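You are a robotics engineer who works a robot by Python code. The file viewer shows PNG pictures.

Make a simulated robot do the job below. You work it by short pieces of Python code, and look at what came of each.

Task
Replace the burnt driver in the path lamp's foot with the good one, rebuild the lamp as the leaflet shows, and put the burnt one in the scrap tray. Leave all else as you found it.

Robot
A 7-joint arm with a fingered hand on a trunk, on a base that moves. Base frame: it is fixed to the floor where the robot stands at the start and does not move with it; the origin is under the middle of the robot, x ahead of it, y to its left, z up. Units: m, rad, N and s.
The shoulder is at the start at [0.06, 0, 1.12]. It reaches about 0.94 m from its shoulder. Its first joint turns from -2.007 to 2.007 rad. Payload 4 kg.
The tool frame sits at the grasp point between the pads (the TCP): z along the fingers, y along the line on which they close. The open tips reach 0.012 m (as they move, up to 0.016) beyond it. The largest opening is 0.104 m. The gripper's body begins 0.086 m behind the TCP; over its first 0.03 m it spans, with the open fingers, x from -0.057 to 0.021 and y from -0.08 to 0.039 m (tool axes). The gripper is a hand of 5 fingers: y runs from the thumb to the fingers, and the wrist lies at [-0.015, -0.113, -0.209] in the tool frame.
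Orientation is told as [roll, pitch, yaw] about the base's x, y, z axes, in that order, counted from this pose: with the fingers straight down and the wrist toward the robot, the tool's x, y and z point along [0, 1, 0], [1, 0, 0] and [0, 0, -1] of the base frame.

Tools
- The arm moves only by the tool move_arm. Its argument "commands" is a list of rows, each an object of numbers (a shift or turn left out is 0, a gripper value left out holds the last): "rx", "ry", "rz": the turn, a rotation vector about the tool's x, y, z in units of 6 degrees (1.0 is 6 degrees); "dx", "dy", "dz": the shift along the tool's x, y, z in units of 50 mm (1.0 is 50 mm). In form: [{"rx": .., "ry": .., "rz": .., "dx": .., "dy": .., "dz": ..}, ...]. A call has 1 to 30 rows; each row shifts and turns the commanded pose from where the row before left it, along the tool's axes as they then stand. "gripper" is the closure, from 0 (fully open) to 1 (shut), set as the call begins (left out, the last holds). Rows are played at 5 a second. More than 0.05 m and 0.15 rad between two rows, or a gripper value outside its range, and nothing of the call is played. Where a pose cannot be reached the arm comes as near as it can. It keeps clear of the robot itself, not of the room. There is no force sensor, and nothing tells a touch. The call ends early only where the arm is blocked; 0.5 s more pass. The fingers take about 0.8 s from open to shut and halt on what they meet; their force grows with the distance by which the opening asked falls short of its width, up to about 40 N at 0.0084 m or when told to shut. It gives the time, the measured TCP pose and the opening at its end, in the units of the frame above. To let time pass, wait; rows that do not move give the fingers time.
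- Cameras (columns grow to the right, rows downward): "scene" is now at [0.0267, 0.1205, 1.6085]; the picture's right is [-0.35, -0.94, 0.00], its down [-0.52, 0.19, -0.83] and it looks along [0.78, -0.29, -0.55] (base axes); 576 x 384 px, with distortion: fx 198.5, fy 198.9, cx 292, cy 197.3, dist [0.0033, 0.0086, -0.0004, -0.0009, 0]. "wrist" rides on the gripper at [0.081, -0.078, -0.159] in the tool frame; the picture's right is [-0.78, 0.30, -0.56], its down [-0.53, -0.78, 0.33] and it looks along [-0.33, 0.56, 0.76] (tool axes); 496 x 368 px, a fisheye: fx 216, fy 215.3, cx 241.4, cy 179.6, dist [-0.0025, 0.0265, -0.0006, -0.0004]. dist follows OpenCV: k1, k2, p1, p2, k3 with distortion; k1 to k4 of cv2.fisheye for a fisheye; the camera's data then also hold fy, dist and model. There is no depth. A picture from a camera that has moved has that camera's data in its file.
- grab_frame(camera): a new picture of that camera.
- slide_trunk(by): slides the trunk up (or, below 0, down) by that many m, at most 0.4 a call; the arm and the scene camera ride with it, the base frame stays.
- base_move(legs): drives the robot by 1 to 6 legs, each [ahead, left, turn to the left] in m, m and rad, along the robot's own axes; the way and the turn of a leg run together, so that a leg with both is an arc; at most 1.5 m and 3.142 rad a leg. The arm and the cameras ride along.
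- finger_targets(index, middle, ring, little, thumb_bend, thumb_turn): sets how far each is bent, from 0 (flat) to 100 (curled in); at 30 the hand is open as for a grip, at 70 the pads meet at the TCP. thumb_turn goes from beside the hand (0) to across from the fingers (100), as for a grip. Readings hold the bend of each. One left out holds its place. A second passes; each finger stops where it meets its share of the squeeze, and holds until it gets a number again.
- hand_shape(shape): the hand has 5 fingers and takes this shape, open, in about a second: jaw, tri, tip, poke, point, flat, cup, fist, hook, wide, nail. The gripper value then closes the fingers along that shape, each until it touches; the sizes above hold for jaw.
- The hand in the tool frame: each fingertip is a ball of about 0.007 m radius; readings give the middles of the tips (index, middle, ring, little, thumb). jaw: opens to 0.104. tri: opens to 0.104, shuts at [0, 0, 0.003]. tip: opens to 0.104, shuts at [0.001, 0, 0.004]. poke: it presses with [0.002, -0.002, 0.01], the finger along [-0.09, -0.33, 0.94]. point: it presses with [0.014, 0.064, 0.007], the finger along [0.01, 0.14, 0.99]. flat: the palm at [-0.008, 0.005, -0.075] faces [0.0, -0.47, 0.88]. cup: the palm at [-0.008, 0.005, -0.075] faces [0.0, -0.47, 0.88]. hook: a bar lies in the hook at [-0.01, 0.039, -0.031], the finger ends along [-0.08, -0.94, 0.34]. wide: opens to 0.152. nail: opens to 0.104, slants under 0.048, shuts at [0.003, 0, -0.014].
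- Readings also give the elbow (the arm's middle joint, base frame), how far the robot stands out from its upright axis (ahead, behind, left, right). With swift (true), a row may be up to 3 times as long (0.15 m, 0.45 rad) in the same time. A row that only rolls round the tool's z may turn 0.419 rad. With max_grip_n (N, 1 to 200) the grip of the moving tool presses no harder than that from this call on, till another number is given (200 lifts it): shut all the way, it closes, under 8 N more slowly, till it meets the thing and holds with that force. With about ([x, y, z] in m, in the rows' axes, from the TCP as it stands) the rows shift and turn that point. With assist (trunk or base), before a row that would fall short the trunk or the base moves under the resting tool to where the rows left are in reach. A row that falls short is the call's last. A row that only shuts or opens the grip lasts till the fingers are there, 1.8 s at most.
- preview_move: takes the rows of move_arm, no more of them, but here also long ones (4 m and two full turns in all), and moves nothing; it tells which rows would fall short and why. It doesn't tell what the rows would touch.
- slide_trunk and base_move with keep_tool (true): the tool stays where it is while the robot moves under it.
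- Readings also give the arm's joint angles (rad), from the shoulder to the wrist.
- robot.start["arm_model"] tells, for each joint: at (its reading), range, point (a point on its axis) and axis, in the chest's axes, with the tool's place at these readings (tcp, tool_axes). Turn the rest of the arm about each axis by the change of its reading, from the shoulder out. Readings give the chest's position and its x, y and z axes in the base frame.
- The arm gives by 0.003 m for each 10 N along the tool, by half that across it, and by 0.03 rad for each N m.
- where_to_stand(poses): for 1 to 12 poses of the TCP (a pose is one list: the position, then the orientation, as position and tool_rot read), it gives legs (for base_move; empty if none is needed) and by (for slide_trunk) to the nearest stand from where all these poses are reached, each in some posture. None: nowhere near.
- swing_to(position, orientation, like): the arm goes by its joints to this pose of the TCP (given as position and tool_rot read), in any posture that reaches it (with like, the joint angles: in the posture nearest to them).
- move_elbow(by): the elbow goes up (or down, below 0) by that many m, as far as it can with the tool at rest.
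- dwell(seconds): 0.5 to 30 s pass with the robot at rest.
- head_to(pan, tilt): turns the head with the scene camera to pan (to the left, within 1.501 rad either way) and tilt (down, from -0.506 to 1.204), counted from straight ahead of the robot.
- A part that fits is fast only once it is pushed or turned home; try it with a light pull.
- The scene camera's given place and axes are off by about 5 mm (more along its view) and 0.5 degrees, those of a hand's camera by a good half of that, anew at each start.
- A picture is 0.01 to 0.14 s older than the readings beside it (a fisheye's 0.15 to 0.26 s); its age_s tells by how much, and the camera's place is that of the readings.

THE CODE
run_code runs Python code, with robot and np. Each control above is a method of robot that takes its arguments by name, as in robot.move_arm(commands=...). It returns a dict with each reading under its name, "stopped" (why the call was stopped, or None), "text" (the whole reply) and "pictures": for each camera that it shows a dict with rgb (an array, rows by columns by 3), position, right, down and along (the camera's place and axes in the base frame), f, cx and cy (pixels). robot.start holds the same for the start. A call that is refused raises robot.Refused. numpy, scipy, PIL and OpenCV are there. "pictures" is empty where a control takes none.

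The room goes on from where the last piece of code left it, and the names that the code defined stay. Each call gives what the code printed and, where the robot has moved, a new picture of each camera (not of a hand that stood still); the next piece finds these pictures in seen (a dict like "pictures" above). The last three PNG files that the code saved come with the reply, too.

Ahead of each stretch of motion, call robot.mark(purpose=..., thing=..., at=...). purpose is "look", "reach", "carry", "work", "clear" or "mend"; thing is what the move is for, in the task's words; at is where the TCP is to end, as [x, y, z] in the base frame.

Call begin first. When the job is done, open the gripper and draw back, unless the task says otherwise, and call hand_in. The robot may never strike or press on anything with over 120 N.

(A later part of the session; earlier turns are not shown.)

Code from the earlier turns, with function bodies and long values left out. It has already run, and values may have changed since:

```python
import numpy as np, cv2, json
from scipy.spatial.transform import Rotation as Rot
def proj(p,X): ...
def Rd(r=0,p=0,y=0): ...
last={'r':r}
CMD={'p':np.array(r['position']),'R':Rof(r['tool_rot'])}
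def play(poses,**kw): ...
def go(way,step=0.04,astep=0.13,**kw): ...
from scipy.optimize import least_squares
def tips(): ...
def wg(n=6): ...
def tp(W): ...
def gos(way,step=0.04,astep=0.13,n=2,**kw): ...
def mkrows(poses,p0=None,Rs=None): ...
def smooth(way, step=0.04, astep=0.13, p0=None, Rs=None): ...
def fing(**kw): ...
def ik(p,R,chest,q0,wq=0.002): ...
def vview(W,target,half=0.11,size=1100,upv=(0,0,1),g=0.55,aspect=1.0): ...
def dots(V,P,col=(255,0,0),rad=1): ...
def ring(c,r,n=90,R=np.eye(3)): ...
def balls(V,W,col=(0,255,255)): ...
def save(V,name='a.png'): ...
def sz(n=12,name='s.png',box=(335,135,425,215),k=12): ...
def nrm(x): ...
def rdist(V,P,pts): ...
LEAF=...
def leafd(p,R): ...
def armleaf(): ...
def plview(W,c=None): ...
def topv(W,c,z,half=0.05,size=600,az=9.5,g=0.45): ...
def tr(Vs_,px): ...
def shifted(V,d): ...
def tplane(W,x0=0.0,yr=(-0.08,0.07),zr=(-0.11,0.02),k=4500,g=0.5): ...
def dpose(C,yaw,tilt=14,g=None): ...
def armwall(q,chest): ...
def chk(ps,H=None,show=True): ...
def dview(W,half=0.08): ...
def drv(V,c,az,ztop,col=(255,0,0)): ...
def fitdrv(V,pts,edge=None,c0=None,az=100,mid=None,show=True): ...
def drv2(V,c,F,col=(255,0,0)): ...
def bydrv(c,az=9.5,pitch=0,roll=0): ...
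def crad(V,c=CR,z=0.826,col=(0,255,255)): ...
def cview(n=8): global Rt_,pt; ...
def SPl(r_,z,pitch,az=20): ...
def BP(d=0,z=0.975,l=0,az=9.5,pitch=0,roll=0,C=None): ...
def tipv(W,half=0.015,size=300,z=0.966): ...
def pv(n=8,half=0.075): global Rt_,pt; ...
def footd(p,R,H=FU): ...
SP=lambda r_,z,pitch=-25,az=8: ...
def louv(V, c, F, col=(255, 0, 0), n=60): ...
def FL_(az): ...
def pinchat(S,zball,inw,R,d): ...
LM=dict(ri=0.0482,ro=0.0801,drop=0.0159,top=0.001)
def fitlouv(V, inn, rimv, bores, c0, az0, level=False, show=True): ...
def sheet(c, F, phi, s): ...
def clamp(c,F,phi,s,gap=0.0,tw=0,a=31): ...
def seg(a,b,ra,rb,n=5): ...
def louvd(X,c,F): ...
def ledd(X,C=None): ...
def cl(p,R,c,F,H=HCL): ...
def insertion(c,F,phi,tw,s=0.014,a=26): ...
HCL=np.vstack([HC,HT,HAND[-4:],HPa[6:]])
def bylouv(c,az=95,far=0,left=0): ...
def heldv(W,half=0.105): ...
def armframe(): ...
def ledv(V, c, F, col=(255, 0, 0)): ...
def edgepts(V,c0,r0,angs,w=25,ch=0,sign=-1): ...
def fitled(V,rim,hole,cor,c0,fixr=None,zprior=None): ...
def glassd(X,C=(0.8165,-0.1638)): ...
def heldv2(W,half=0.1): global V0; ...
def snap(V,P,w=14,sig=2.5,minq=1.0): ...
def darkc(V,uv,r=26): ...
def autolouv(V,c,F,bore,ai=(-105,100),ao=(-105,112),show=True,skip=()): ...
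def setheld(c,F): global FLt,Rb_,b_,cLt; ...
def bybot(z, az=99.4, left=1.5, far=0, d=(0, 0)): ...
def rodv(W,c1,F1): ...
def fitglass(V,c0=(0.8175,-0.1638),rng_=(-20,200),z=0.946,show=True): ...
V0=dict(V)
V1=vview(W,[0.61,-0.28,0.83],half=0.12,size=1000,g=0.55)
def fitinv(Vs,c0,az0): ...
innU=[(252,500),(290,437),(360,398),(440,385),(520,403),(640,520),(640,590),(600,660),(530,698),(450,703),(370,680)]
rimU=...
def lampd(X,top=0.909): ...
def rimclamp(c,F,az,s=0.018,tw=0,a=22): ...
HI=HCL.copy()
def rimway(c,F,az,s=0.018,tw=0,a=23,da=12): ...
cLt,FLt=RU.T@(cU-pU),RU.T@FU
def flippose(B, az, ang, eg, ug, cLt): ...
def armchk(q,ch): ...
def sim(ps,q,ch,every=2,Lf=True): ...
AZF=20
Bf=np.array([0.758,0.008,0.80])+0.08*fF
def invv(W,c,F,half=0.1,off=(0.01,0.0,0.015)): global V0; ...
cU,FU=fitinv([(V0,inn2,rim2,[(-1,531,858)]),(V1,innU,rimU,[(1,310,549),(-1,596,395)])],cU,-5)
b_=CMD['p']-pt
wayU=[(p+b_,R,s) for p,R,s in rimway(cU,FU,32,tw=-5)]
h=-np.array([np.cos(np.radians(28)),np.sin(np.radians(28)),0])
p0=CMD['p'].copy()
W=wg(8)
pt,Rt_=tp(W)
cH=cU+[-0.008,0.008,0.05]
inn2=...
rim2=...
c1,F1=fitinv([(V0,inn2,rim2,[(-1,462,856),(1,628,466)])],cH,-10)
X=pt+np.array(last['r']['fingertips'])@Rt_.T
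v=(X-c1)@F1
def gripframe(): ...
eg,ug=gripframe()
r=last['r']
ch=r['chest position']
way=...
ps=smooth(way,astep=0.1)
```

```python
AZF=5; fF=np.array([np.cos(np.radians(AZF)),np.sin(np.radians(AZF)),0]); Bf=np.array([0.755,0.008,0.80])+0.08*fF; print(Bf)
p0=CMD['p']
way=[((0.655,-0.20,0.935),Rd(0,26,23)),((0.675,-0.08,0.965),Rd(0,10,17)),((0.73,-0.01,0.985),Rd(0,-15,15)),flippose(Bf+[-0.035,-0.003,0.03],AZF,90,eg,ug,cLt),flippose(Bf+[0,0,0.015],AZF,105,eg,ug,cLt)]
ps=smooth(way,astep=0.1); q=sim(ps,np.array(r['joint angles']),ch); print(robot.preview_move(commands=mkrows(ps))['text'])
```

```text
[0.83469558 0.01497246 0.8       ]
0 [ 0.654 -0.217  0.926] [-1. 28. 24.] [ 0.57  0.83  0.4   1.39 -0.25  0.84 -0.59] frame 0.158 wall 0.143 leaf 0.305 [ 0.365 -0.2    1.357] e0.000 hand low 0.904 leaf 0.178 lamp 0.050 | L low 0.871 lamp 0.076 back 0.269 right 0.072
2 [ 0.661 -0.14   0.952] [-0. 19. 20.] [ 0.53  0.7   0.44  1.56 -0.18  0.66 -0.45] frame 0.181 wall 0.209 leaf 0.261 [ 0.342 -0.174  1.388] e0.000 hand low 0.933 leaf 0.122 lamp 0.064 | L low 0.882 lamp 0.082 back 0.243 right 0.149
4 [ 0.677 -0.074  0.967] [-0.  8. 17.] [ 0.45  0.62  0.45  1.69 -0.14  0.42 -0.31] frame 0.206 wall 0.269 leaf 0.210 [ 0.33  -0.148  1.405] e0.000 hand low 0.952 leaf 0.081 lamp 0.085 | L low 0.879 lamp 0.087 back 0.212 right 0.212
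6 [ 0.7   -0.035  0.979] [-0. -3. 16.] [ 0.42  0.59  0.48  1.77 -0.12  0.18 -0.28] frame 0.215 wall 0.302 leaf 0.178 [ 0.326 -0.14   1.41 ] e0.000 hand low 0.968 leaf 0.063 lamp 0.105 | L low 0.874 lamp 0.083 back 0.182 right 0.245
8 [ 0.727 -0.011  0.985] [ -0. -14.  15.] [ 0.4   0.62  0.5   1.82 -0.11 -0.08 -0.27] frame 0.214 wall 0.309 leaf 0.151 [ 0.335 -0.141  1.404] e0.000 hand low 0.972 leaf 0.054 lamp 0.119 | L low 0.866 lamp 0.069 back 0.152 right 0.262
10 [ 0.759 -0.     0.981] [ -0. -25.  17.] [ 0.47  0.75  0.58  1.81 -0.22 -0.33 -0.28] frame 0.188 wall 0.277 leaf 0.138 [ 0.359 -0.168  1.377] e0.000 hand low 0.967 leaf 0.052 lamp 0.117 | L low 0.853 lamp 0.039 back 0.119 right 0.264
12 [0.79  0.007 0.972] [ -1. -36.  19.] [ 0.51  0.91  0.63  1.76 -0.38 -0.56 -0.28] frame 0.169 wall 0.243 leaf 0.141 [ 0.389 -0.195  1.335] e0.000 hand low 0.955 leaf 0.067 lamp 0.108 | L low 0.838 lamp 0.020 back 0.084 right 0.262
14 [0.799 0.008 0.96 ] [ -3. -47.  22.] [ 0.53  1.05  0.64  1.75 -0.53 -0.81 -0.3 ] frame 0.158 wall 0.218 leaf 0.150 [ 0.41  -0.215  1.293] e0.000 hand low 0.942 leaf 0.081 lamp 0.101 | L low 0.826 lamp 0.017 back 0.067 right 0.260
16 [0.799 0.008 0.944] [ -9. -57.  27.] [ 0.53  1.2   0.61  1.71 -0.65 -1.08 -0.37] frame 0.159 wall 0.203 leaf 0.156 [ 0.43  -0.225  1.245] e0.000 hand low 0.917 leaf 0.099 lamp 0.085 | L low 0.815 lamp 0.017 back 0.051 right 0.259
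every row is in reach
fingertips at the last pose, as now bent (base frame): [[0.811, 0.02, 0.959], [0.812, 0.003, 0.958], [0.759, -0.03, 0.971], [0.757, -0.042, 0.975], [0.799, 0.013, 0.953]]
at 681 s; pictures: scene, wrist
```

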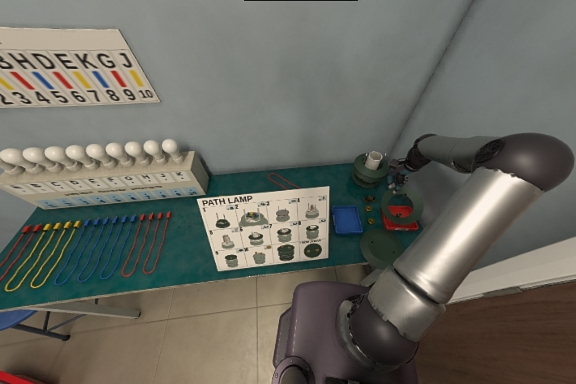

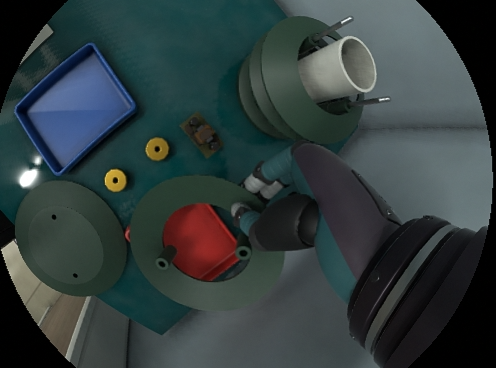

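```python
Bf=np.array([0.832,0.030,0.80])
way=[((0.655,-0.20,0.935),Rd(0,26,23)),((0.675,-0.075,0.965),Rd(0,10,17)),((0.728,0.002,0.988),Rd(0,-15,15)),flippose(Bf+[-0.02,-0.002,0.028],AZF,95,eg,ug,cLt)]
ps=smooth(way,step=0.03,astep=0.085)
robot.mark(purpose='mend',thing='louvre',at=list(ps[-1][0]))
play(ps+[ps[-1]]); tips(); print(armleaf(),armframe())
wg(2); W=wg(8); pt,Rt_=tp(W); cH=pt+Rt_@cLt; FH=Rt_@FLt
def invv(W,c,F,half=0.1,off=(0,0,0),upv=(1,0,0)):
    global V0
    V=vview(W,c+np.array(off),half=half,size=1100,g=0.55,upv=upv); V0=dict(V); V0['rgb']=V['rgb'].copy()
    dots(V,ring(c,0.0482,60,F)); dots(V,ring(c-0.0159*F[:,2],0.0801,60,F))
    for s in (1,-1): dots(V,ring(c+s*0.042*F[:,0]-0.0265*F[:,2],0.007,12,F))
    balls(V,W); save(V)
invv(W,cH,FH,0.11,(-0.015,0,0),(0,0,1))
S=sz(8,'s.png',(300,130,380,210),10)
```

```text
t 685.2 pos [0.7995, 0.023, 0.9621] rpy [ -3.8 -47.8  22.7] open 0.0 stopped None
   q [0.438, 1.012, 0.543, 1.754, -0.492, -0.885, -0.25] elbow [0.4154, -0.1841, 1.3029] bend [60.0, 65.0, 95.0, 96.0, 78.0, 100.0]
   err mm [ 0.5 -0.2  0.5] deg [-0.   -0.21  0.22]
tips [[0.0064, 0.0194, 0.0045], [-0.0104, 0.0153, 0.0032], [-0.0253, -0.0075, -0.0554], [-0.0359, -0.0083, -0.0619], [0.0042, 0.0075, -0.0034]] open 0.0
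0.137 (np.float64(0.187), np.float64(0.245))
true [0.7987 0.0235 0.9615] [ -3.74 -47.83  22.59] minus cmd [-0.2  0.3 -0.1]
at 685 s; pictures: scene, wrist, a.png, s.png
```

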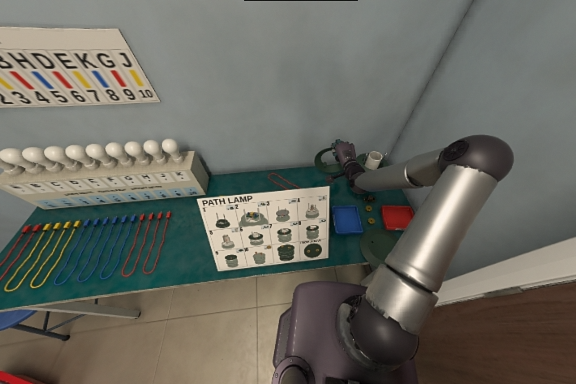

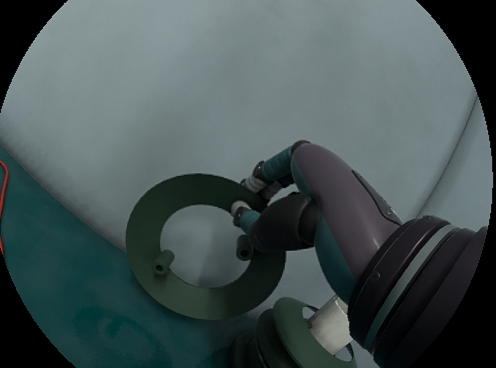

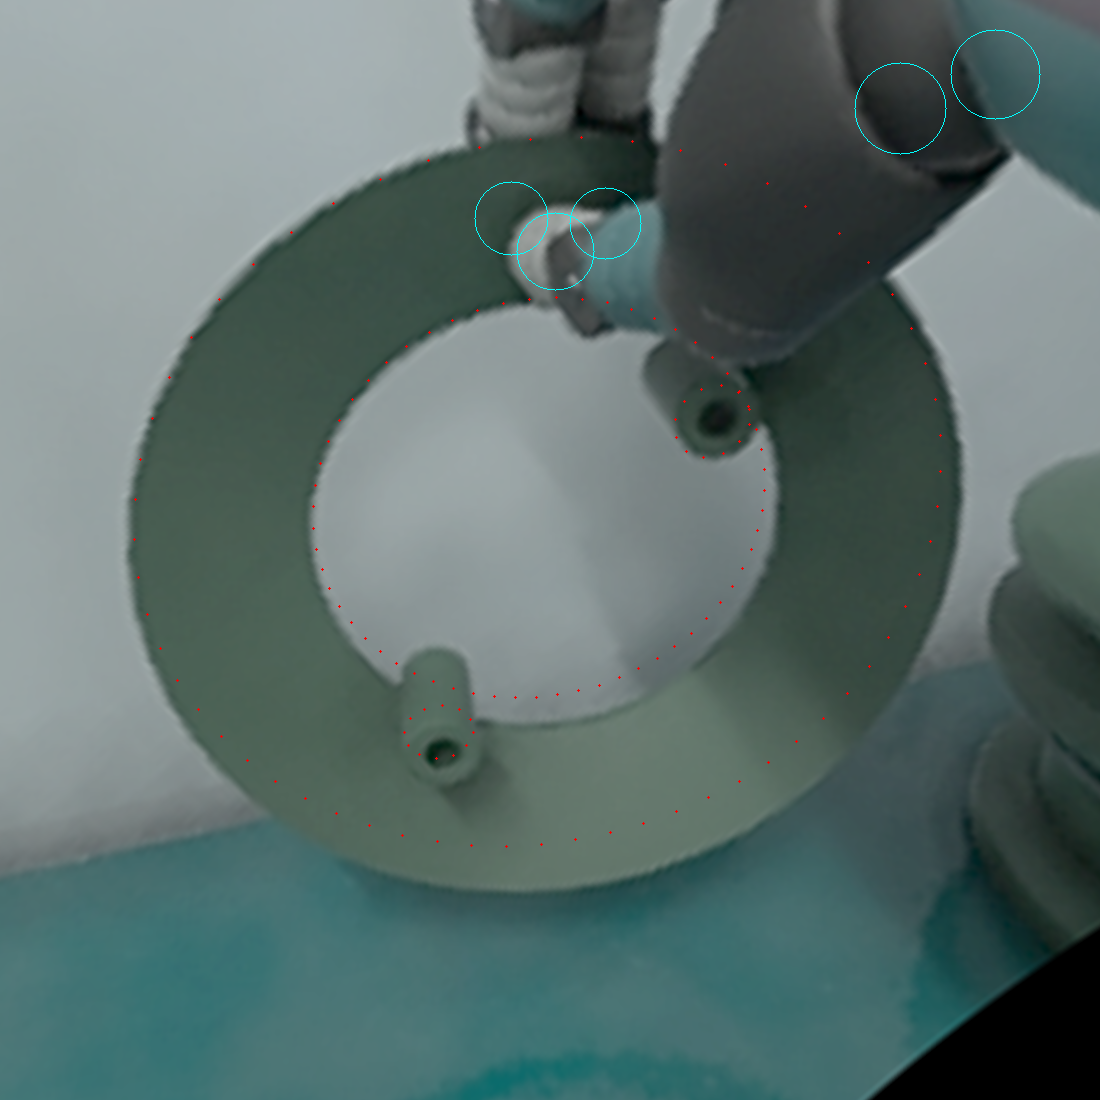

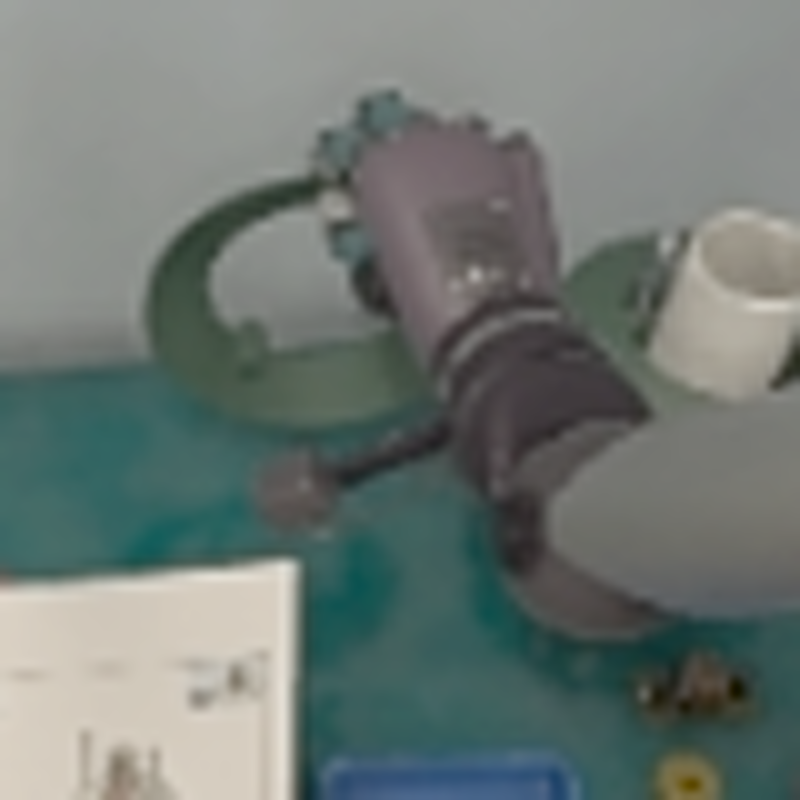

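```python
def fitany(V,inn,rimv,ends,c0,F0):
    def un(x): return x[:3],Rot.from_rotvec(x[3:]).as_matrix()@F0
    def f(x):
        c,F=un(x); r=[rdist(V,ring(c,LM['ri'],240,F),np.array(inn,float)),rdist(V,ring(c-LM['drop']*F[:,2],LM['ro'],240,F),np.array(rimv,float))]
        for s,hh,u,v in ends: r.append(2*(proj(V,c+s*0.042*F[:,0]+hh*F[:,2])[0]-[u,v]))
        return np.concatenate(r)
    so=least_squares(f,np.r_[c0,0,0,0],x_scale=[.001]*3+[.02]*3,loss='soft_l1',f_scale=4); c,F=un(so.x)
    u=-F[:,2]; Rm=ring(c+0.0159*u,0.0801,360,F); lo=Rm[np.argmin(Rm[:,2])]
    print('c',c.round(4),'ang %.1f az %.1f'%(np.degrees(np.arccos(u[2])),np.degrees(np.arctan2(-u[1],-u[0]))),'lowest',lo.round(4),'rms %.1f'%np.sqrt((so.fun**2).mean())); return c,F
inn2=[(310,520),(325,440),(375,372),(450,322),(520,303),(778,480),(770,560),(735,630),(680,680),(610,714),(530,726),(380,668),(335,608)]
rim2=[(129,520),(148,410),(205,310),(300,222),(410,163),(520,134),(620,133),(895,288),(945,380),(962,490),(945,600),(895,700),(820,780),(720,848),(610,883),(500,890),(390,872),(280,820),(185,720),(140,615)]
c1,F1=fitany(V0,inn2,rim2,[(1,-0.0265,717,417),(-1,-0.0265,442,753)],cH,FH)
setheld(c1,F1); eg,ug=gripframe()
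X=pt+np.array(last['r']['fingertips'])@Rt_.T; v=(X-c1)@F1; print(louvd(X,c1,F1).round(4),np.hypot(v[:,0],v[:,1]).round(4),np.degrees(np.arctan2(v[:,1],v[:,0])).round(0),v[:,2].round(4)); print('grip dir',(Rt_@eg).round(3))
r=last['r']
for ang in (100,105,110):
    p,R=flippose(Bf,AZF,ang,eg,ug,cLt); sim([(p,R)],np.array(r['joint angles']),ch)
```

```text
c [0.8136 0.028  0.9085] ang 89.2 az 3.1 lowest [0.7966 0.0274 0.8287] rms 3.4
[0.0051 0.0058 0.0381 0.044  0.0059] [0.0644 0.0633 0.0937 0.1028 0.0604] [-44. -29. -12.  -7. -39.] [-0.0023 -0.001  -0.0536 -0.0558 -0.0148]
grip dir [0.014 0.004 1.   ]
0 [0.809 0.024 0.931] [-10. -58.  30.] [ 0.42  1.22  0.5   1.64 -0.65 -1.13 -0.28] frame 0.193 wall 0.229 leaf 0.155 [ 0.448 -0.194  1.241] e0.000 hand low 0.900 leaf 0.115 lamp 0.074 | L low 0.800 lamp 0.033 back 0.046 right 0.273
0 [0.798 0.023 0.928] [-15. -62.  34.] [ 0.42  1.27  0.49  1.65 -0.69 -1.25 -0.32] frame 0.191 wall 0.225 leaf 0.155 [ 0.452 -0.198  1.225] e0.000 hand low 0.878 leaf 0.114 lamp 0.076 | L low 0.800 lamp 0.032 back 0.050 right 0.274
0 [0.787 0.022 0.925] [-21. -67.  39.] [ 0.42  1.32  0.48  1.64 -0.74 -1.37 -0.36] frame 0.191 wall 0.221 leaf 0.155 [ 0.457 -0.2    1.207] e0.000 hand low 0.855 leaf 0.115 lamp 0.077 | L low 0.800 lamp 0.032 back 0.053 right 0.275
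at 685 s; pictures: none, as the robot has not moved
```

```python
def fp(B,ang):
    p,R=flippose(B,AZF,ang,eg,ug,cLt); return p+b_,R
way=[fp(Bf+[-0.004,0,0.008],105)+(0.01,),fp(Bf+[0,0,-0.0005],107)+(0.004,)]
ps=smooth(way,astep=0.07); play(ps+[ps[-1]]); tips(); print(armleaf(),armframe())
wg(2); W=wg(4); pt,Rt_=tp(W); cH=pt+Rt_@cLt; FH=Rt_@FLt
invv(W,cH,FH,0.11,(-0.015,0,0),(0,0,1))
```

```text
t 687.0 pos [0.7933, 0.0236, 0.9278] rpy [-16.9 -64.2  35.6] open 0.0 stopped None
   q [0.424, 1.279, 0.485, 1.651, -0.705, -1.304, -0.333] elbow [0.4517, -0.1987, 1.2175] bend [60.0, 65.0, 95.0, 96.0, 78.0, 100.0]
   err mm [-0.7  1.1  1.2] deg [ 0.04 -0.09  0.05]
tips [[0.0061, 0.0176, 0.0053], [-0.0104, 0.0153, 0.0032], [-0.0253, -0.0075, -0.0554], [-0.0359, -0.0083, -0.0619], [0.0052, 0.0068, -0.0027]] open 0.0
0.155 (np.float64(0.191), np.float64(0.224))
true [0.7951 0.0245 0.9273] [-16.89 -64.22  35.54] minus cmd [1.1 1.9 0.7]
at 687 s; pictures: scene, wrist, a.png
```

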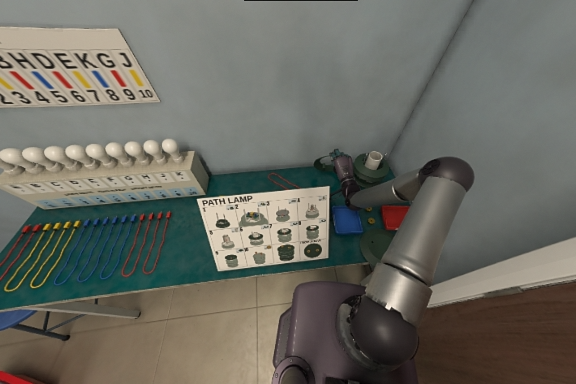

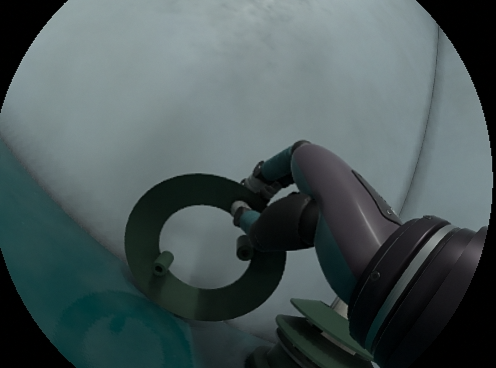

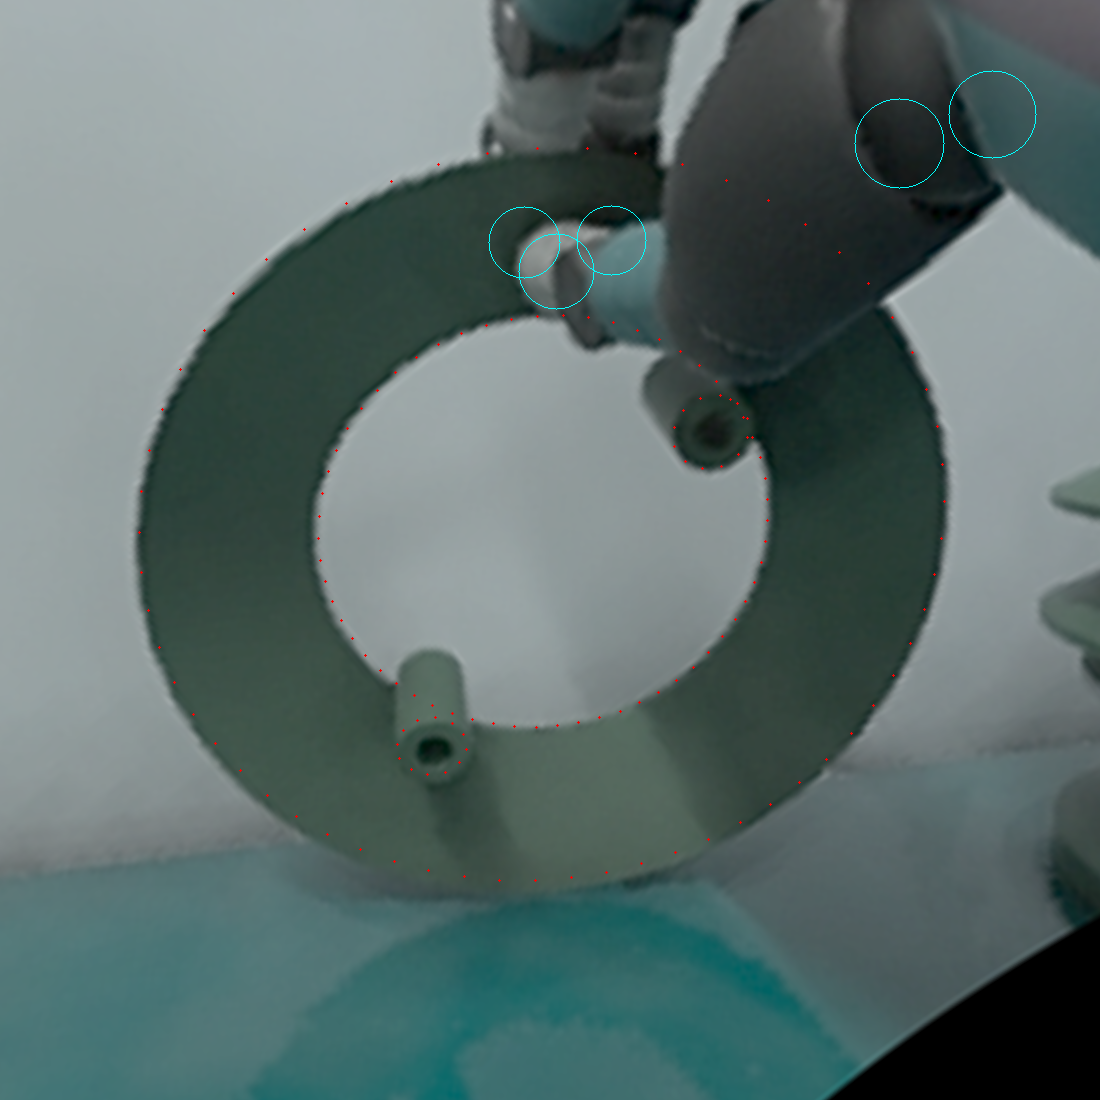

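```python
fing(index=45,middle=45)
wg(2); W=wg(6); pt,Rt_=tp(W)
invv(W,cH,FH,0.11,(-0.015,0,0),(0,0,1))
```

```text
bend [45.0, 45.0, 95.0, 96.0, 80.0, 100.0] open 0.0169 
  tips [[0.0061, 0.0391, 0.0041], [-0.0109, 0.0408, 0.0036], [-0.0253, -0.0075, -0.0554], [-0.0359, -0.0083, -0.0619], [0.0041, 0.0087, -0.0038]] 
  span [0.0315 0.0362 0.0616 0.0726]
true [0.7948 0.0244 0.9276] [-16.94 -64.27  35.6 ] minus cmd [0.9 1.8 1. ]
at 688 s; pictures: scene, wrist, a.png
```

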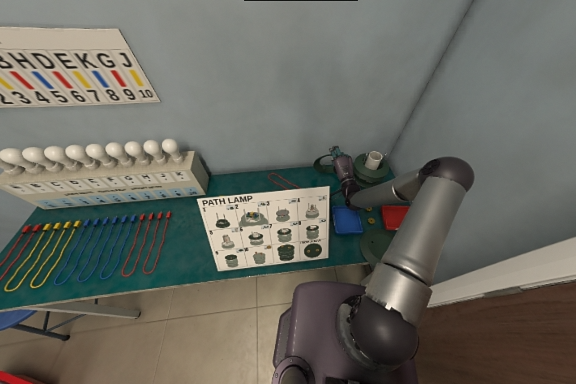

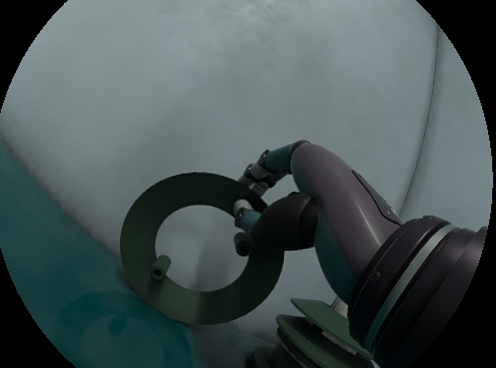

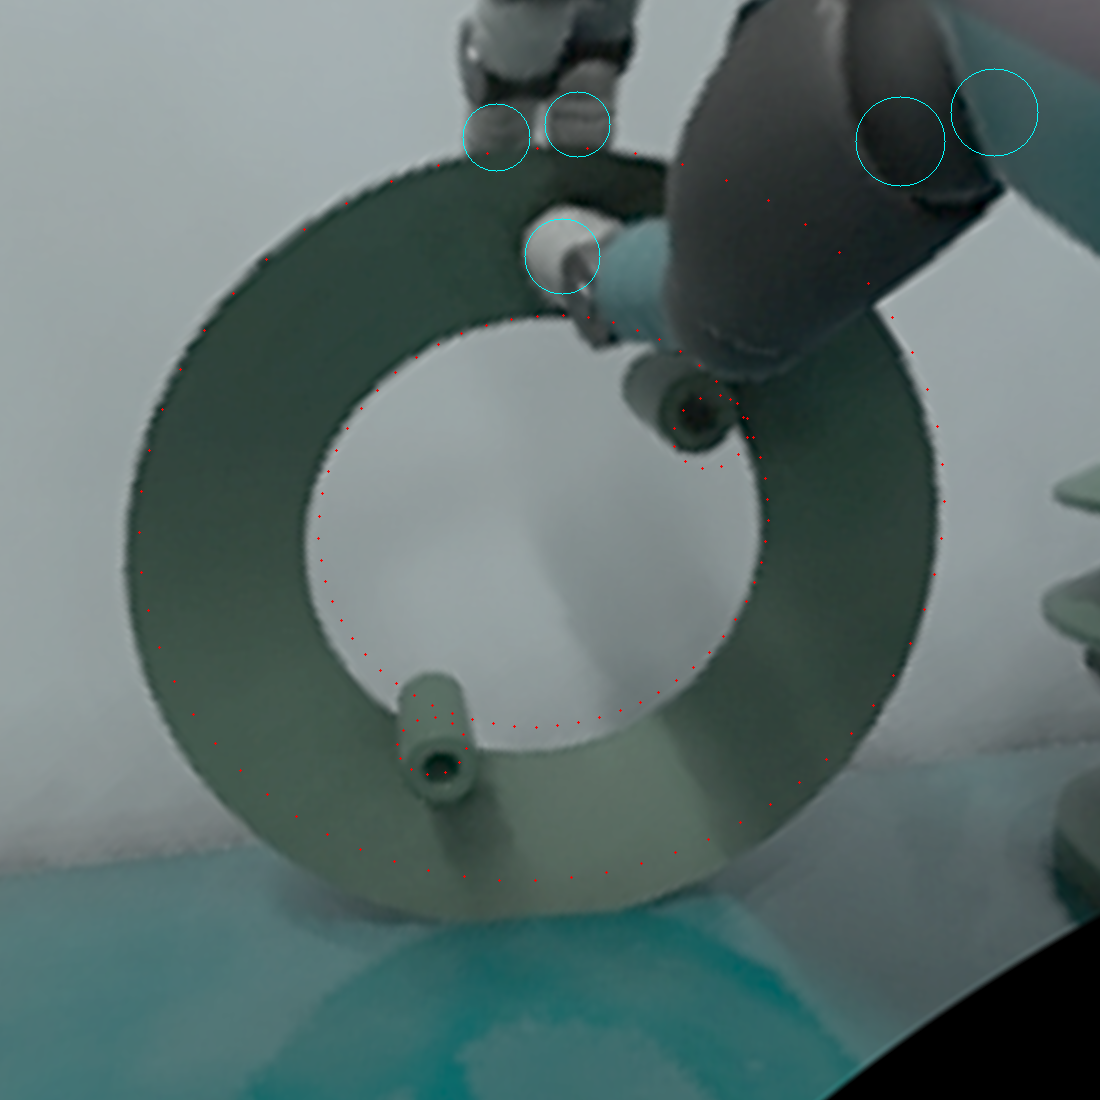

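```python
inn2=[(305,545),(318,465),(360,395),(430,343),(510,318),(740,430),(762,510),(752,590),(715,660),(660,712),(590,742),(520,751),(385,705),(325,630)]
rim2=[(125,560),(142,440),(195,335),(285,235),(400,172),(520,147),(640,155),(878,310),(925,410),(938,520),(915,640),(860,745),(780,825),(690,885),(590,913),(480,920),(380,907),(280,862),(195,780),(140,670)]
c1,F1=fitany(V0,inn2,rim2,[(1,-0.0265,697,412),(-1,-0.0265,440,766)],cH,FH)
TH=np.array(last['r']['fingertips'])[4]; X=pt+Rt_@TH; v=(X-c1)@F1; print('thumb',X.round(4),louvd(X[None],c1,F1).round(4),np.hypot(v[0],v[1]).round(4),np.degrees(np.arctan2(v[1],v[0])).round(0),v[2].round(4))
u=-F1[:,2]; Rm=ring(c1+0.0159*u,0.0801,360,F1); B0=Rm[np.argmin(Rm[:,2])]; e0=(c1+0.0159*u-B0)/0.0801; print(B0,e0,'lateral',(X-c1)@np.cross(e0,u))
```

```text
c [0.8211 0.0324 0.8795] ang 100.0 az 7.7 lowest [0.8194 0.0318 0.7978] rms 3.7
thumb [0.7932 0.0294 0.9365] [0.0082] 0.061 -34.0 -0.0177
[0.81935518 0.03176206 0.79783877] [-0.17243004 -0.01831541  0.9846335 ] lateral -0.0004561743806151009
at 688 s; pictures: none, as the robot has not moved
```

```python
from scipy.spatial.transform import Slerp
print(LEAF.shape); sel=LEAF[LEAF[:,1]<0.07]; print(sel[::max(1,len(sel)//25)].round(3))
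b_=CMD['p']-pt
B0=np.array([0.8178,0.0313,0.80]); az0=7.7; f0=np.array([np.cos(np.radians(az0)),np.sin(np.radians(az0)),0]); zz=np.array([0,0,1.])
def eu(ang):
    a=np.radians(ang); return f0*np.cos(a)+zz*np.sin(a), zz*np.cos(a)-f0*np.sin(a)
Floc=np.array([e0,u,np.cross(e0,u)])@F1
def louvat(ang):
    e,u_=eu(ang); return B0+0.0801*e-0.0159*u_, np.array([e,u_,np.cross(e,u_)]).T@Floc
# hand model: fingers at 45, thumb at 80
HL=HCL.copy(); HL[:30,1]+=0.0155*np.clip((HL[:30,2]+0.076)/0.08,0,1)
HL[50:55,:3]=np.linspace(TH,[0.005,-0.009,-0.016],5); HL[55:60,:3]=np.linspace([0.005,-0.009,-0.016],[0.005,-0.023,-0.038],5)
def layway(Rend,Rmid=None):
    keys=[100.5,125,172]; Rs=Slerp(keys,Rot.from_matrix([CMD['R'],Rmid,Rend])); out=[]
    for ang in np.r_[104,108,112,np.arange(116,169,4),171,173]:
        k=np.clip((ang-100.5)/24,0,1); k2=np.clip((ang-125)/40,0,1)
        rr=0.0615+k*(0.074-0.0615)+k2*0.0015; hh=0.0172+k*(0.0235-0.0172)+k2*0.002
        e,u_=eu(ang); T=B0+(0.0801+rr)*e+(hh-0.0159)*u_; R=Rs(min(ang,172)).as_matrix(); out.append((T-R@TH,R,ang,T))
    return out
r=last['r']
for Rmid,Rend in ((Rd(-8,-45,32),Rd(0,-12,42)),(Rd(-8,-42,30),Rd(0,-5,35))):
    q=np.array(r['joint angles']); print()
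    for p,R,ang,T in layway(Rend,Rmid)[::2]:
        q,e=ik(p,R,ch,q); c,F=louvat(ang); X=p+HL[:,:3]@R.T; dl=louvd(X,c,F)-HL[:,3]
        print(ang,T.round(3),q.round(2),*armchk(q,ch),'leaf',leafd(p,R),'fing %.3f curl %.3f thumb %.3f base %.3f'%(dl[:30].min(),dl[30:50].min(),dl[50:55].min(),dl[55:].min()),'low %.3f'%(X[55:,2]-HL[55:,3]).min())
```

```text
(625, 3)
[[0.375 0.005 0.8  ]
 [0.361 0.056 0.8  ]
 [0.372 0.04  0.812]
 [0.382 0.025 0.823]
 [0.393 0.01  0.835]
 [0.379 0.061 0.835]
 [0.39  0.045 0.847]
 [0.4   0.03  0.858]
 [0.411 0.015 0.87 ]
 [0.397 0.066 0.87 ]
 [0.408 0.05  0.882]
 [0.418 0.035 0.893]
 [0.429 0.02  0.905]
 [0.435 0.022 0.917]
 [0.441 0.023 0.928]
 [0.446 0.025 0.94 ]
 [0.452 0.027 0.952]
 [0.458 0.028 0.963]
 [0.464 0.03  0.975]
 [0.47  0.032 0.987]
 [0.476 0.033 0.998]
 [0.482 0.035 1.01 ]
 [0.488 0.037 1.022]
 [0.49  0.055 1.033]
 [0.506 0.042 1.057]
 [0.508 0.06  1.068]]

104 [0.781 0.026 0.939] [ 0.44  1.24  0.48  1.71 -0.7  -1.27 -0.33] frame 0.188 wall 0.223 leaf 0.151 [ 0.447 -0.2    1.235] leaf 0.098 fing 0.012 curl 0.012 thumb 0.001 base 0.018 low 0.883
112 [0.759 0.023 0.935] [ 0.46  1.15  0.47  1.81 -0.68 -1.18 -0.31] frame 0.181 wall 0.225 leaf 0.144 [ 0.434 -0.202  1.263] leaf 0.07 fing 0.014 curl 0.015 thumb 0.001 base 0.018 low 0.906
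120 [0.737 0.02  0.928] [ 0.47  1.08  0.45  1.89 -0.68 -1.08 -0.28] frame 0.176 wall 0.229 leaf 0.139 [ 0.422 -0.201  1.286] leaf 0.047 fing 0.012 curl 0.018 thumb 0.001 base 0.017 low 0.915
128 [0.718 0.018 0.917] [ 0.48  1.02  0.44  1.93 -0.69 -0.99 -0.24] frame 0.173 wall 0.233 leaf 0.140 [ 0.412 -0.199  1.302] leaf 0.032 fing 0.008 curl 0.019 thumb 0.001 base 0.016 low 0.905
136 [0.702 0.016 0.901] [ 0.49  0.99  0.42  1.95 -0.74 -0.89 -0.2 ] frame 0.172 wall 0.236 leaf 0.145 [ 0.406 -0.198  1.311] leaf 0.025 fing 0.003 curl 0.018 thumb 0.001 base 0.014 low 0.892
144 [0.689 0.014 0.884] [ 0.49  0.98  0.41  1.95 -0.81 -0.78 -0.14] frame 0.172 wall 0.238 leaf 0.149 [ 0.404 -0.197  1.316] leaf 0.023 fing -0.002 curl 0.017 thumb 0.001 base 0.013 low 0.877
152 [0.678 0.012 0.865] [ 0.49  0.98  0.4   1.93 -0.88 -0.67 -0.08] frame 0.173 wall 0.238 leaf 0.154 [ 0.404 -0.196  1.316] leaf 0.025 fing -0.007 curl 0.017 thumb 0.001 base 0.011 low 0.860
160 [0.67  0.011 0.844] [ 0.48  0.99  0.41  1.9  -0.98 -0.56  0.  ] frame 0.173 wall 0.237 leaf 0.158 [ 0.407 -0.197  1.311] leaf 0.03 fing -0.008 curl 0.015 thumb 0.000 base 0.009 low 0.842
168 [0.665 0.011 0.823] [ 0.48  1.02  0.43  1.85 -1.13 -0.44  0.13] frame 0.173 wall 0.233 leaf 0.163 [ 0.412 -0.2    1.302] leaf 0.038 fing -0.007 curl 0.012 thumb -0.001 base 0.006 low 0.822
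173 [0.664 0.01  0.809] [ 0.48  1.05  0.44  1.81 -1.23 -0.38  0.21] frame 0.173 wall 0.229 leaf 0.166 [ 0.417 -0.202  1.293] leaf 0.045 fing -0.007 curl 0.009 thumb -0.001 base 0.005 low 0.810

104 [0.781 0.026 0.939] [ 0.43  1.23  0.48  1.71 -0.68 -1.26 -0.33] frame 0.188 wall 0.224 leaf 0.149 [ 0.447 -0.2    1.236] leaf 0.098 fing 0.012 curl 0.012 thumb 0.001 base 0.018 low 0.885
112 [0.759 0.023 0.935] [ 0.45  1.13  0.47  1.82 -0.64 -1.16 -0.32] frame 0.182 wall 0.228 leaf 0.139 [ 0.433 -0.199  1.268] leaf 0.069 fing 0.014 curl 0.015 thumb 0.001 base 0.018 low 0.911
120 [0.737 0.02  0.928] [ 0.46  1.05  0.46  1.9  -0.61 -1.04 -0.31] frame 0.179 wall 0.234 leaf 0.131 [ 0.419 -0.196  1.295] leaf 0.044 fing 0.012 curl 0.018 thumb 0.001 base 0.016 low 0.916
128 [0.718 0.018 0.917] [ 0.47  0.98  0.45  1.96 -0.6  -0.92 -0.28] frame 0.178 wall 0.241 leaf 0.129 [ 0.408 -0.192  1.313] leaf 0.028 fing 0.007 curl 0.019 thumb 0.001 base 0.016 low 0.907
136 [0.702 0.016 0.901] [ 0.47  0.95  0.44  1.97 -0.61 -0.81 -0.25] frame 0.179 wall 0.246 leaf 0.131 [ 0.402 -0.189  1.323] leaf 0.019 fing 0.002 curl 0.018 thumb 0.001 base 0.014 low 0.894
144 [0.689 0.014 0.884] [ 0.46  0.93  0.43  1.97 -0.63 -0.69 -0.21] frame 0.180 wall 0.249 leaf 0.133 [ 0.399 -0.186  1.329] leaf 0.016 fing -0.005 curl 0.018 thumb 0.001 base 0.012 low 0.879
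152 [0.678 0.012 0.865] [ 0.46  0.93  0.43  1.96 -0.67 -0.56 -0.18] frame 0.182 wall 0.251 leaf 0.134 [ 0.399 -0.184  1.329] leaf 0.017 fing -0.008 curl 0.017 thumb 0.001 base 0.011 low 0.862
160 [0.67  0.011 0.844] [ 0.46  0.95  0.45  1.92 -0.71 -0.42 -0.14] frame 0.182 wall 0.249 leaf 0.136 [ 0.403 -0.185  1.324] leaf 0.023 fing -0.008 curl 0.016 thumb -0.000 base 0.008 low 0.844
168 [0.665 0.011 0.823] [ 0.46  0.99  0.48  1.86 -0.76 -0.26 -0.11] frame 0.179 wall 0.242 leaf 0.140 [ 0.409 -0.191  1.312] leaf 0.033 fing -0.007 curl 0.012 thumb -0.001 base 0.006 low 0.825
173 [0.664 0.01  0.809] [ 0.47  1.02  0.5   1.82 -0.78 -0.19 -0.1 ] frame 0.178 wall 0.236 leaf 0.143 [ 0.414 -0.195  1.302] leaf 0.04 fing -0.007 curl 0.009 thumb -0.002 base 0.005 low 0.812
at 688 s; pictures: none, as the robot has not moved
```

```python
LW=layway(Rd(0,-14,42),Rd(-8,-45,33))
ps=[(p+b_,R) for p,R,a,T in LW]; print([a for p,R,a,T in LW])
ps1=[(CMD['p']*0.6+ps[0][0]*0.4,CMD['R'])]+ps[:5]
robot.mark(purpose='mend',thing='louvre',at=list(ps[-1][0]))
play(ps1)
fing(index=18,middle=18)
wg(2); W=wg(6); pt,Rt_=tp(W); cH,FH=louvat(120); print(armleaf(),armframe())
invv(W,cH,FH,0.11,(-0.015,0,0),(0,0,1))
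```

```text
[np.int64(104), np.int64(108), np.int64(112), np.int64(116), np.int64(120), np.int64(124), np.int64(128), np.int64(132), np.int64(136), np.int64(140), np.int64(144), np.int64(148), np.int64(152), np.int64(156), np.int64(160), np.int64(164), np.int64(168), np.int64(171), np.int64(173)]
t 690.0 pos [0.7371, 0.013, 0.9195] rpy [ -9.5 -49.   33.2] open 0.0169 stopped None
   q [0.49, 1.075, 0.457, 1.88, -0.709, -1.075, -0.265] elbow [0.4184, -0.2057, 1.287] bend [45.0, 45.0, 95.0, 96.0, 79.0, 100.0]
   err mm [1.2 0.2 0.9] deg [-0.01 -0.09  0.1 ]
bend [19.0, 19.0, 95.0, 96.0, 80.0, 100.0] open 0.0517 
  tips [[0.0079, 0.0754, -0.0059], [-0.0111, 0.077, -0.001], [-0.0253, -0.0075, -0.0554], [-0.0359, -0.0083, -0.0619], [0.0044, 0.0077, -0.0039]] 
  span [0.0678 0.0711 0.0614 0.0724]
true [0.7371 0.0124 0.9177] [ -9.38 -48.96  32.97] minus cmd [ 1.2 -0.4 -0.9]
0.145 (np.float64(0.171), np.float64(0.226))
at 692 s; pictures: scene, wrist, a.png
```

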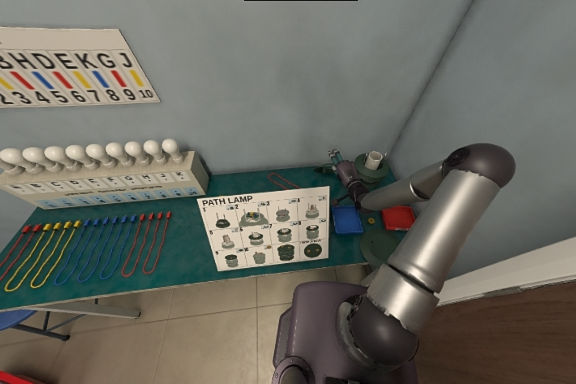

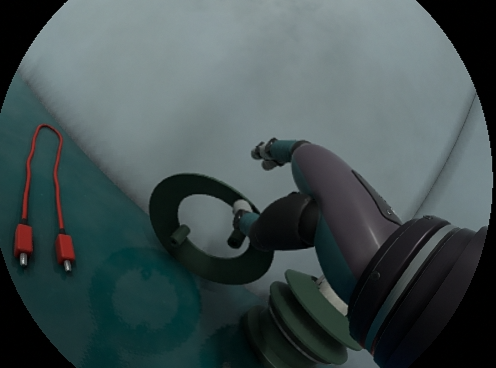

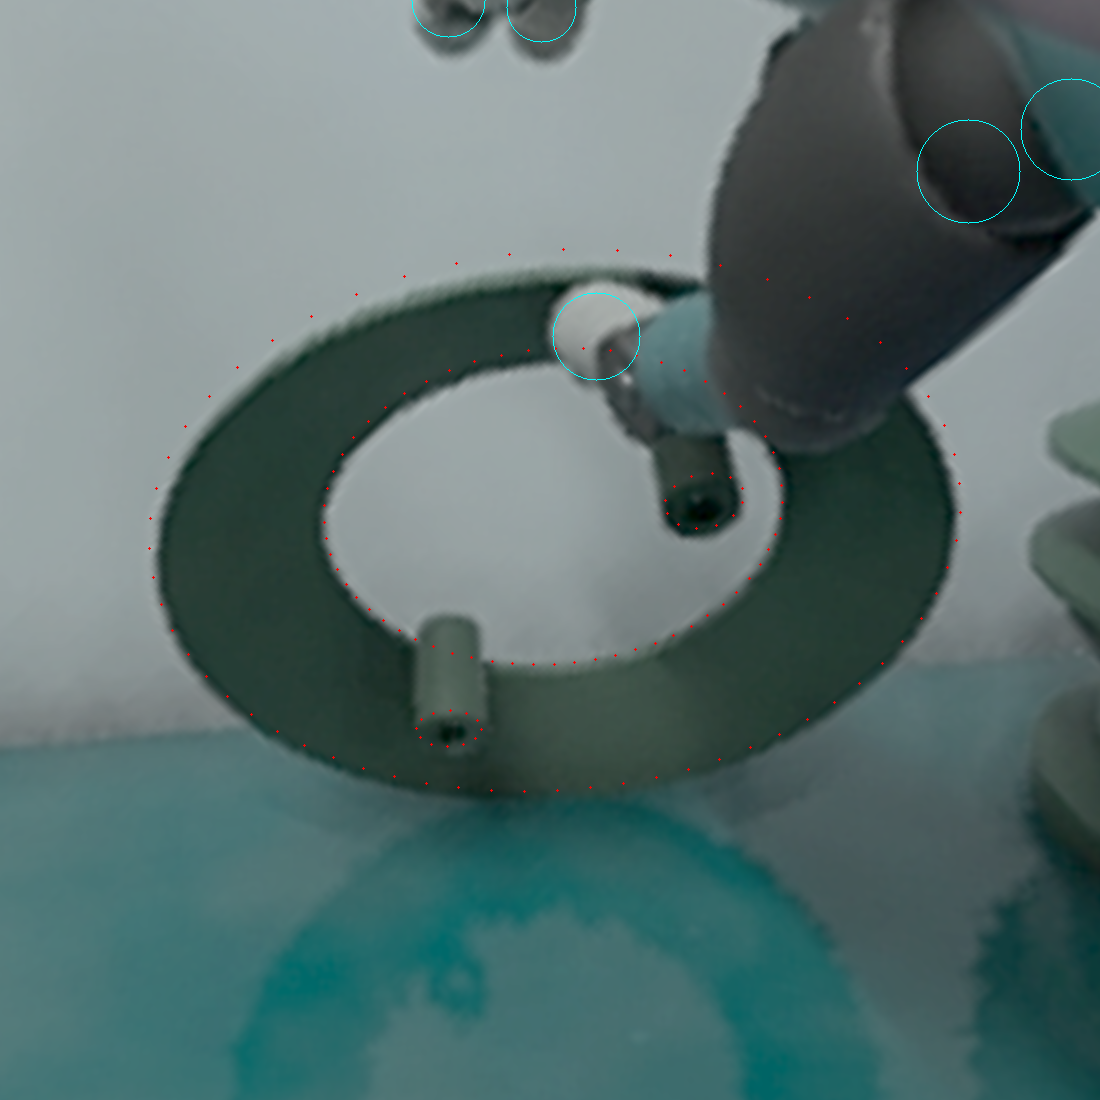

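```python
inn2=[(322,520),(335,470),(375,422),(440,383),(520,363),(785,480),(778,545),(740,598),(680,640),(610,663),(530,668),(395,635),(345,585)]
rim2=[(160,560),(175,485),(230,405),(320,335),(430,291),(540,271),(640,273),(905,395),(942,455),(953,520),(935,595),(885,665),(790,735),(690,775),(590,794),(480,797),(380,778),(280,735),(205,672),(170,615)]
c1,F1=fitany(V0,inn2,rim2,[(1,-0.0265,700,508),(-1,-0.0265,452,733)],cH,FH)
TH=np.array(last['r']['fingertips'])[4]; X=pt+Rt_@TH; v=(X-c1)@F1; print('thumb',X.round(4),louvd(X[None],c1,F1).round(4),np.hypot(v[0],v[1]).round(4),np.degrees(np.arctan2(v[1],v[0])).round(0),v[2].round(4),'planned',LW[4][3].round(4))
print('dist from B0',np.linalg.norm(X-B0),np.linalg.norm(LW[4][3]-B0))
```

```text
c [0.7959 0.0277 0.8738] ang 119.7 az 7.4 lowest [0.8216 0.0306 0.7964] rms 3.8
thumb [0.7367 0.018  0.9256] [0.01] 0.0747 -32.0 -0.0264 planned [0.7371 0.0204 0.9282]
dist from B0 0.150091905128672 0.15189193449826427
at 692 s; pictures: none, as the robot has not moved
```

```python
ps2=[]
for p,R,a,T in LW[5:-1]:
    e,u_=eu(a); ps2.append((p+b_-0.003*e+0.001*u_*0,R))
print(ps2[-1][0]+ps2[-1][1]@TH-b_)
play(ps2+[ps2[-1]]); print(armleaf(),armframe())
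wg(2); W=wg(6); pt,Rt_=tp(W); cH,FH=louvat(171); print(pt+Rt_@TH)
invv(W,cH,FH,0.11,(-0.015,0,0),(0,0,1))
S=sz(8,'s.png',(295,140,375,220),10)
```

```text
[0.6660093  0.01046692 0.81423294]
t 695.1 pos [0.6625, 0.0008, 0.809] rpy [ -0.3 -15.   41.9] open 0.0546 stopped None
   q [0.48, 1.04, 0.407, 1.822, -1.19, -0.454, 0.176] elbow [0.417, -0.1985, 1.2955] bend [18.0, 18.0, 95.0, 96.0, 80.0, 100.0]
   err mm [-0.8 -0.2  1.5] deg [ 0.11 -0.32  0.13]
0.17 (np.float64(0.174), np.float64(0.232))
true [0.6625 0.0019 0.8085] [ -0.28 -14.9   41.76] minus cmd [-0.7  0.9  1. ]
[0.6643974  0.00951101 0.81427697]
at 695 s; pictures: scene, wrist, a.png, s.png
```

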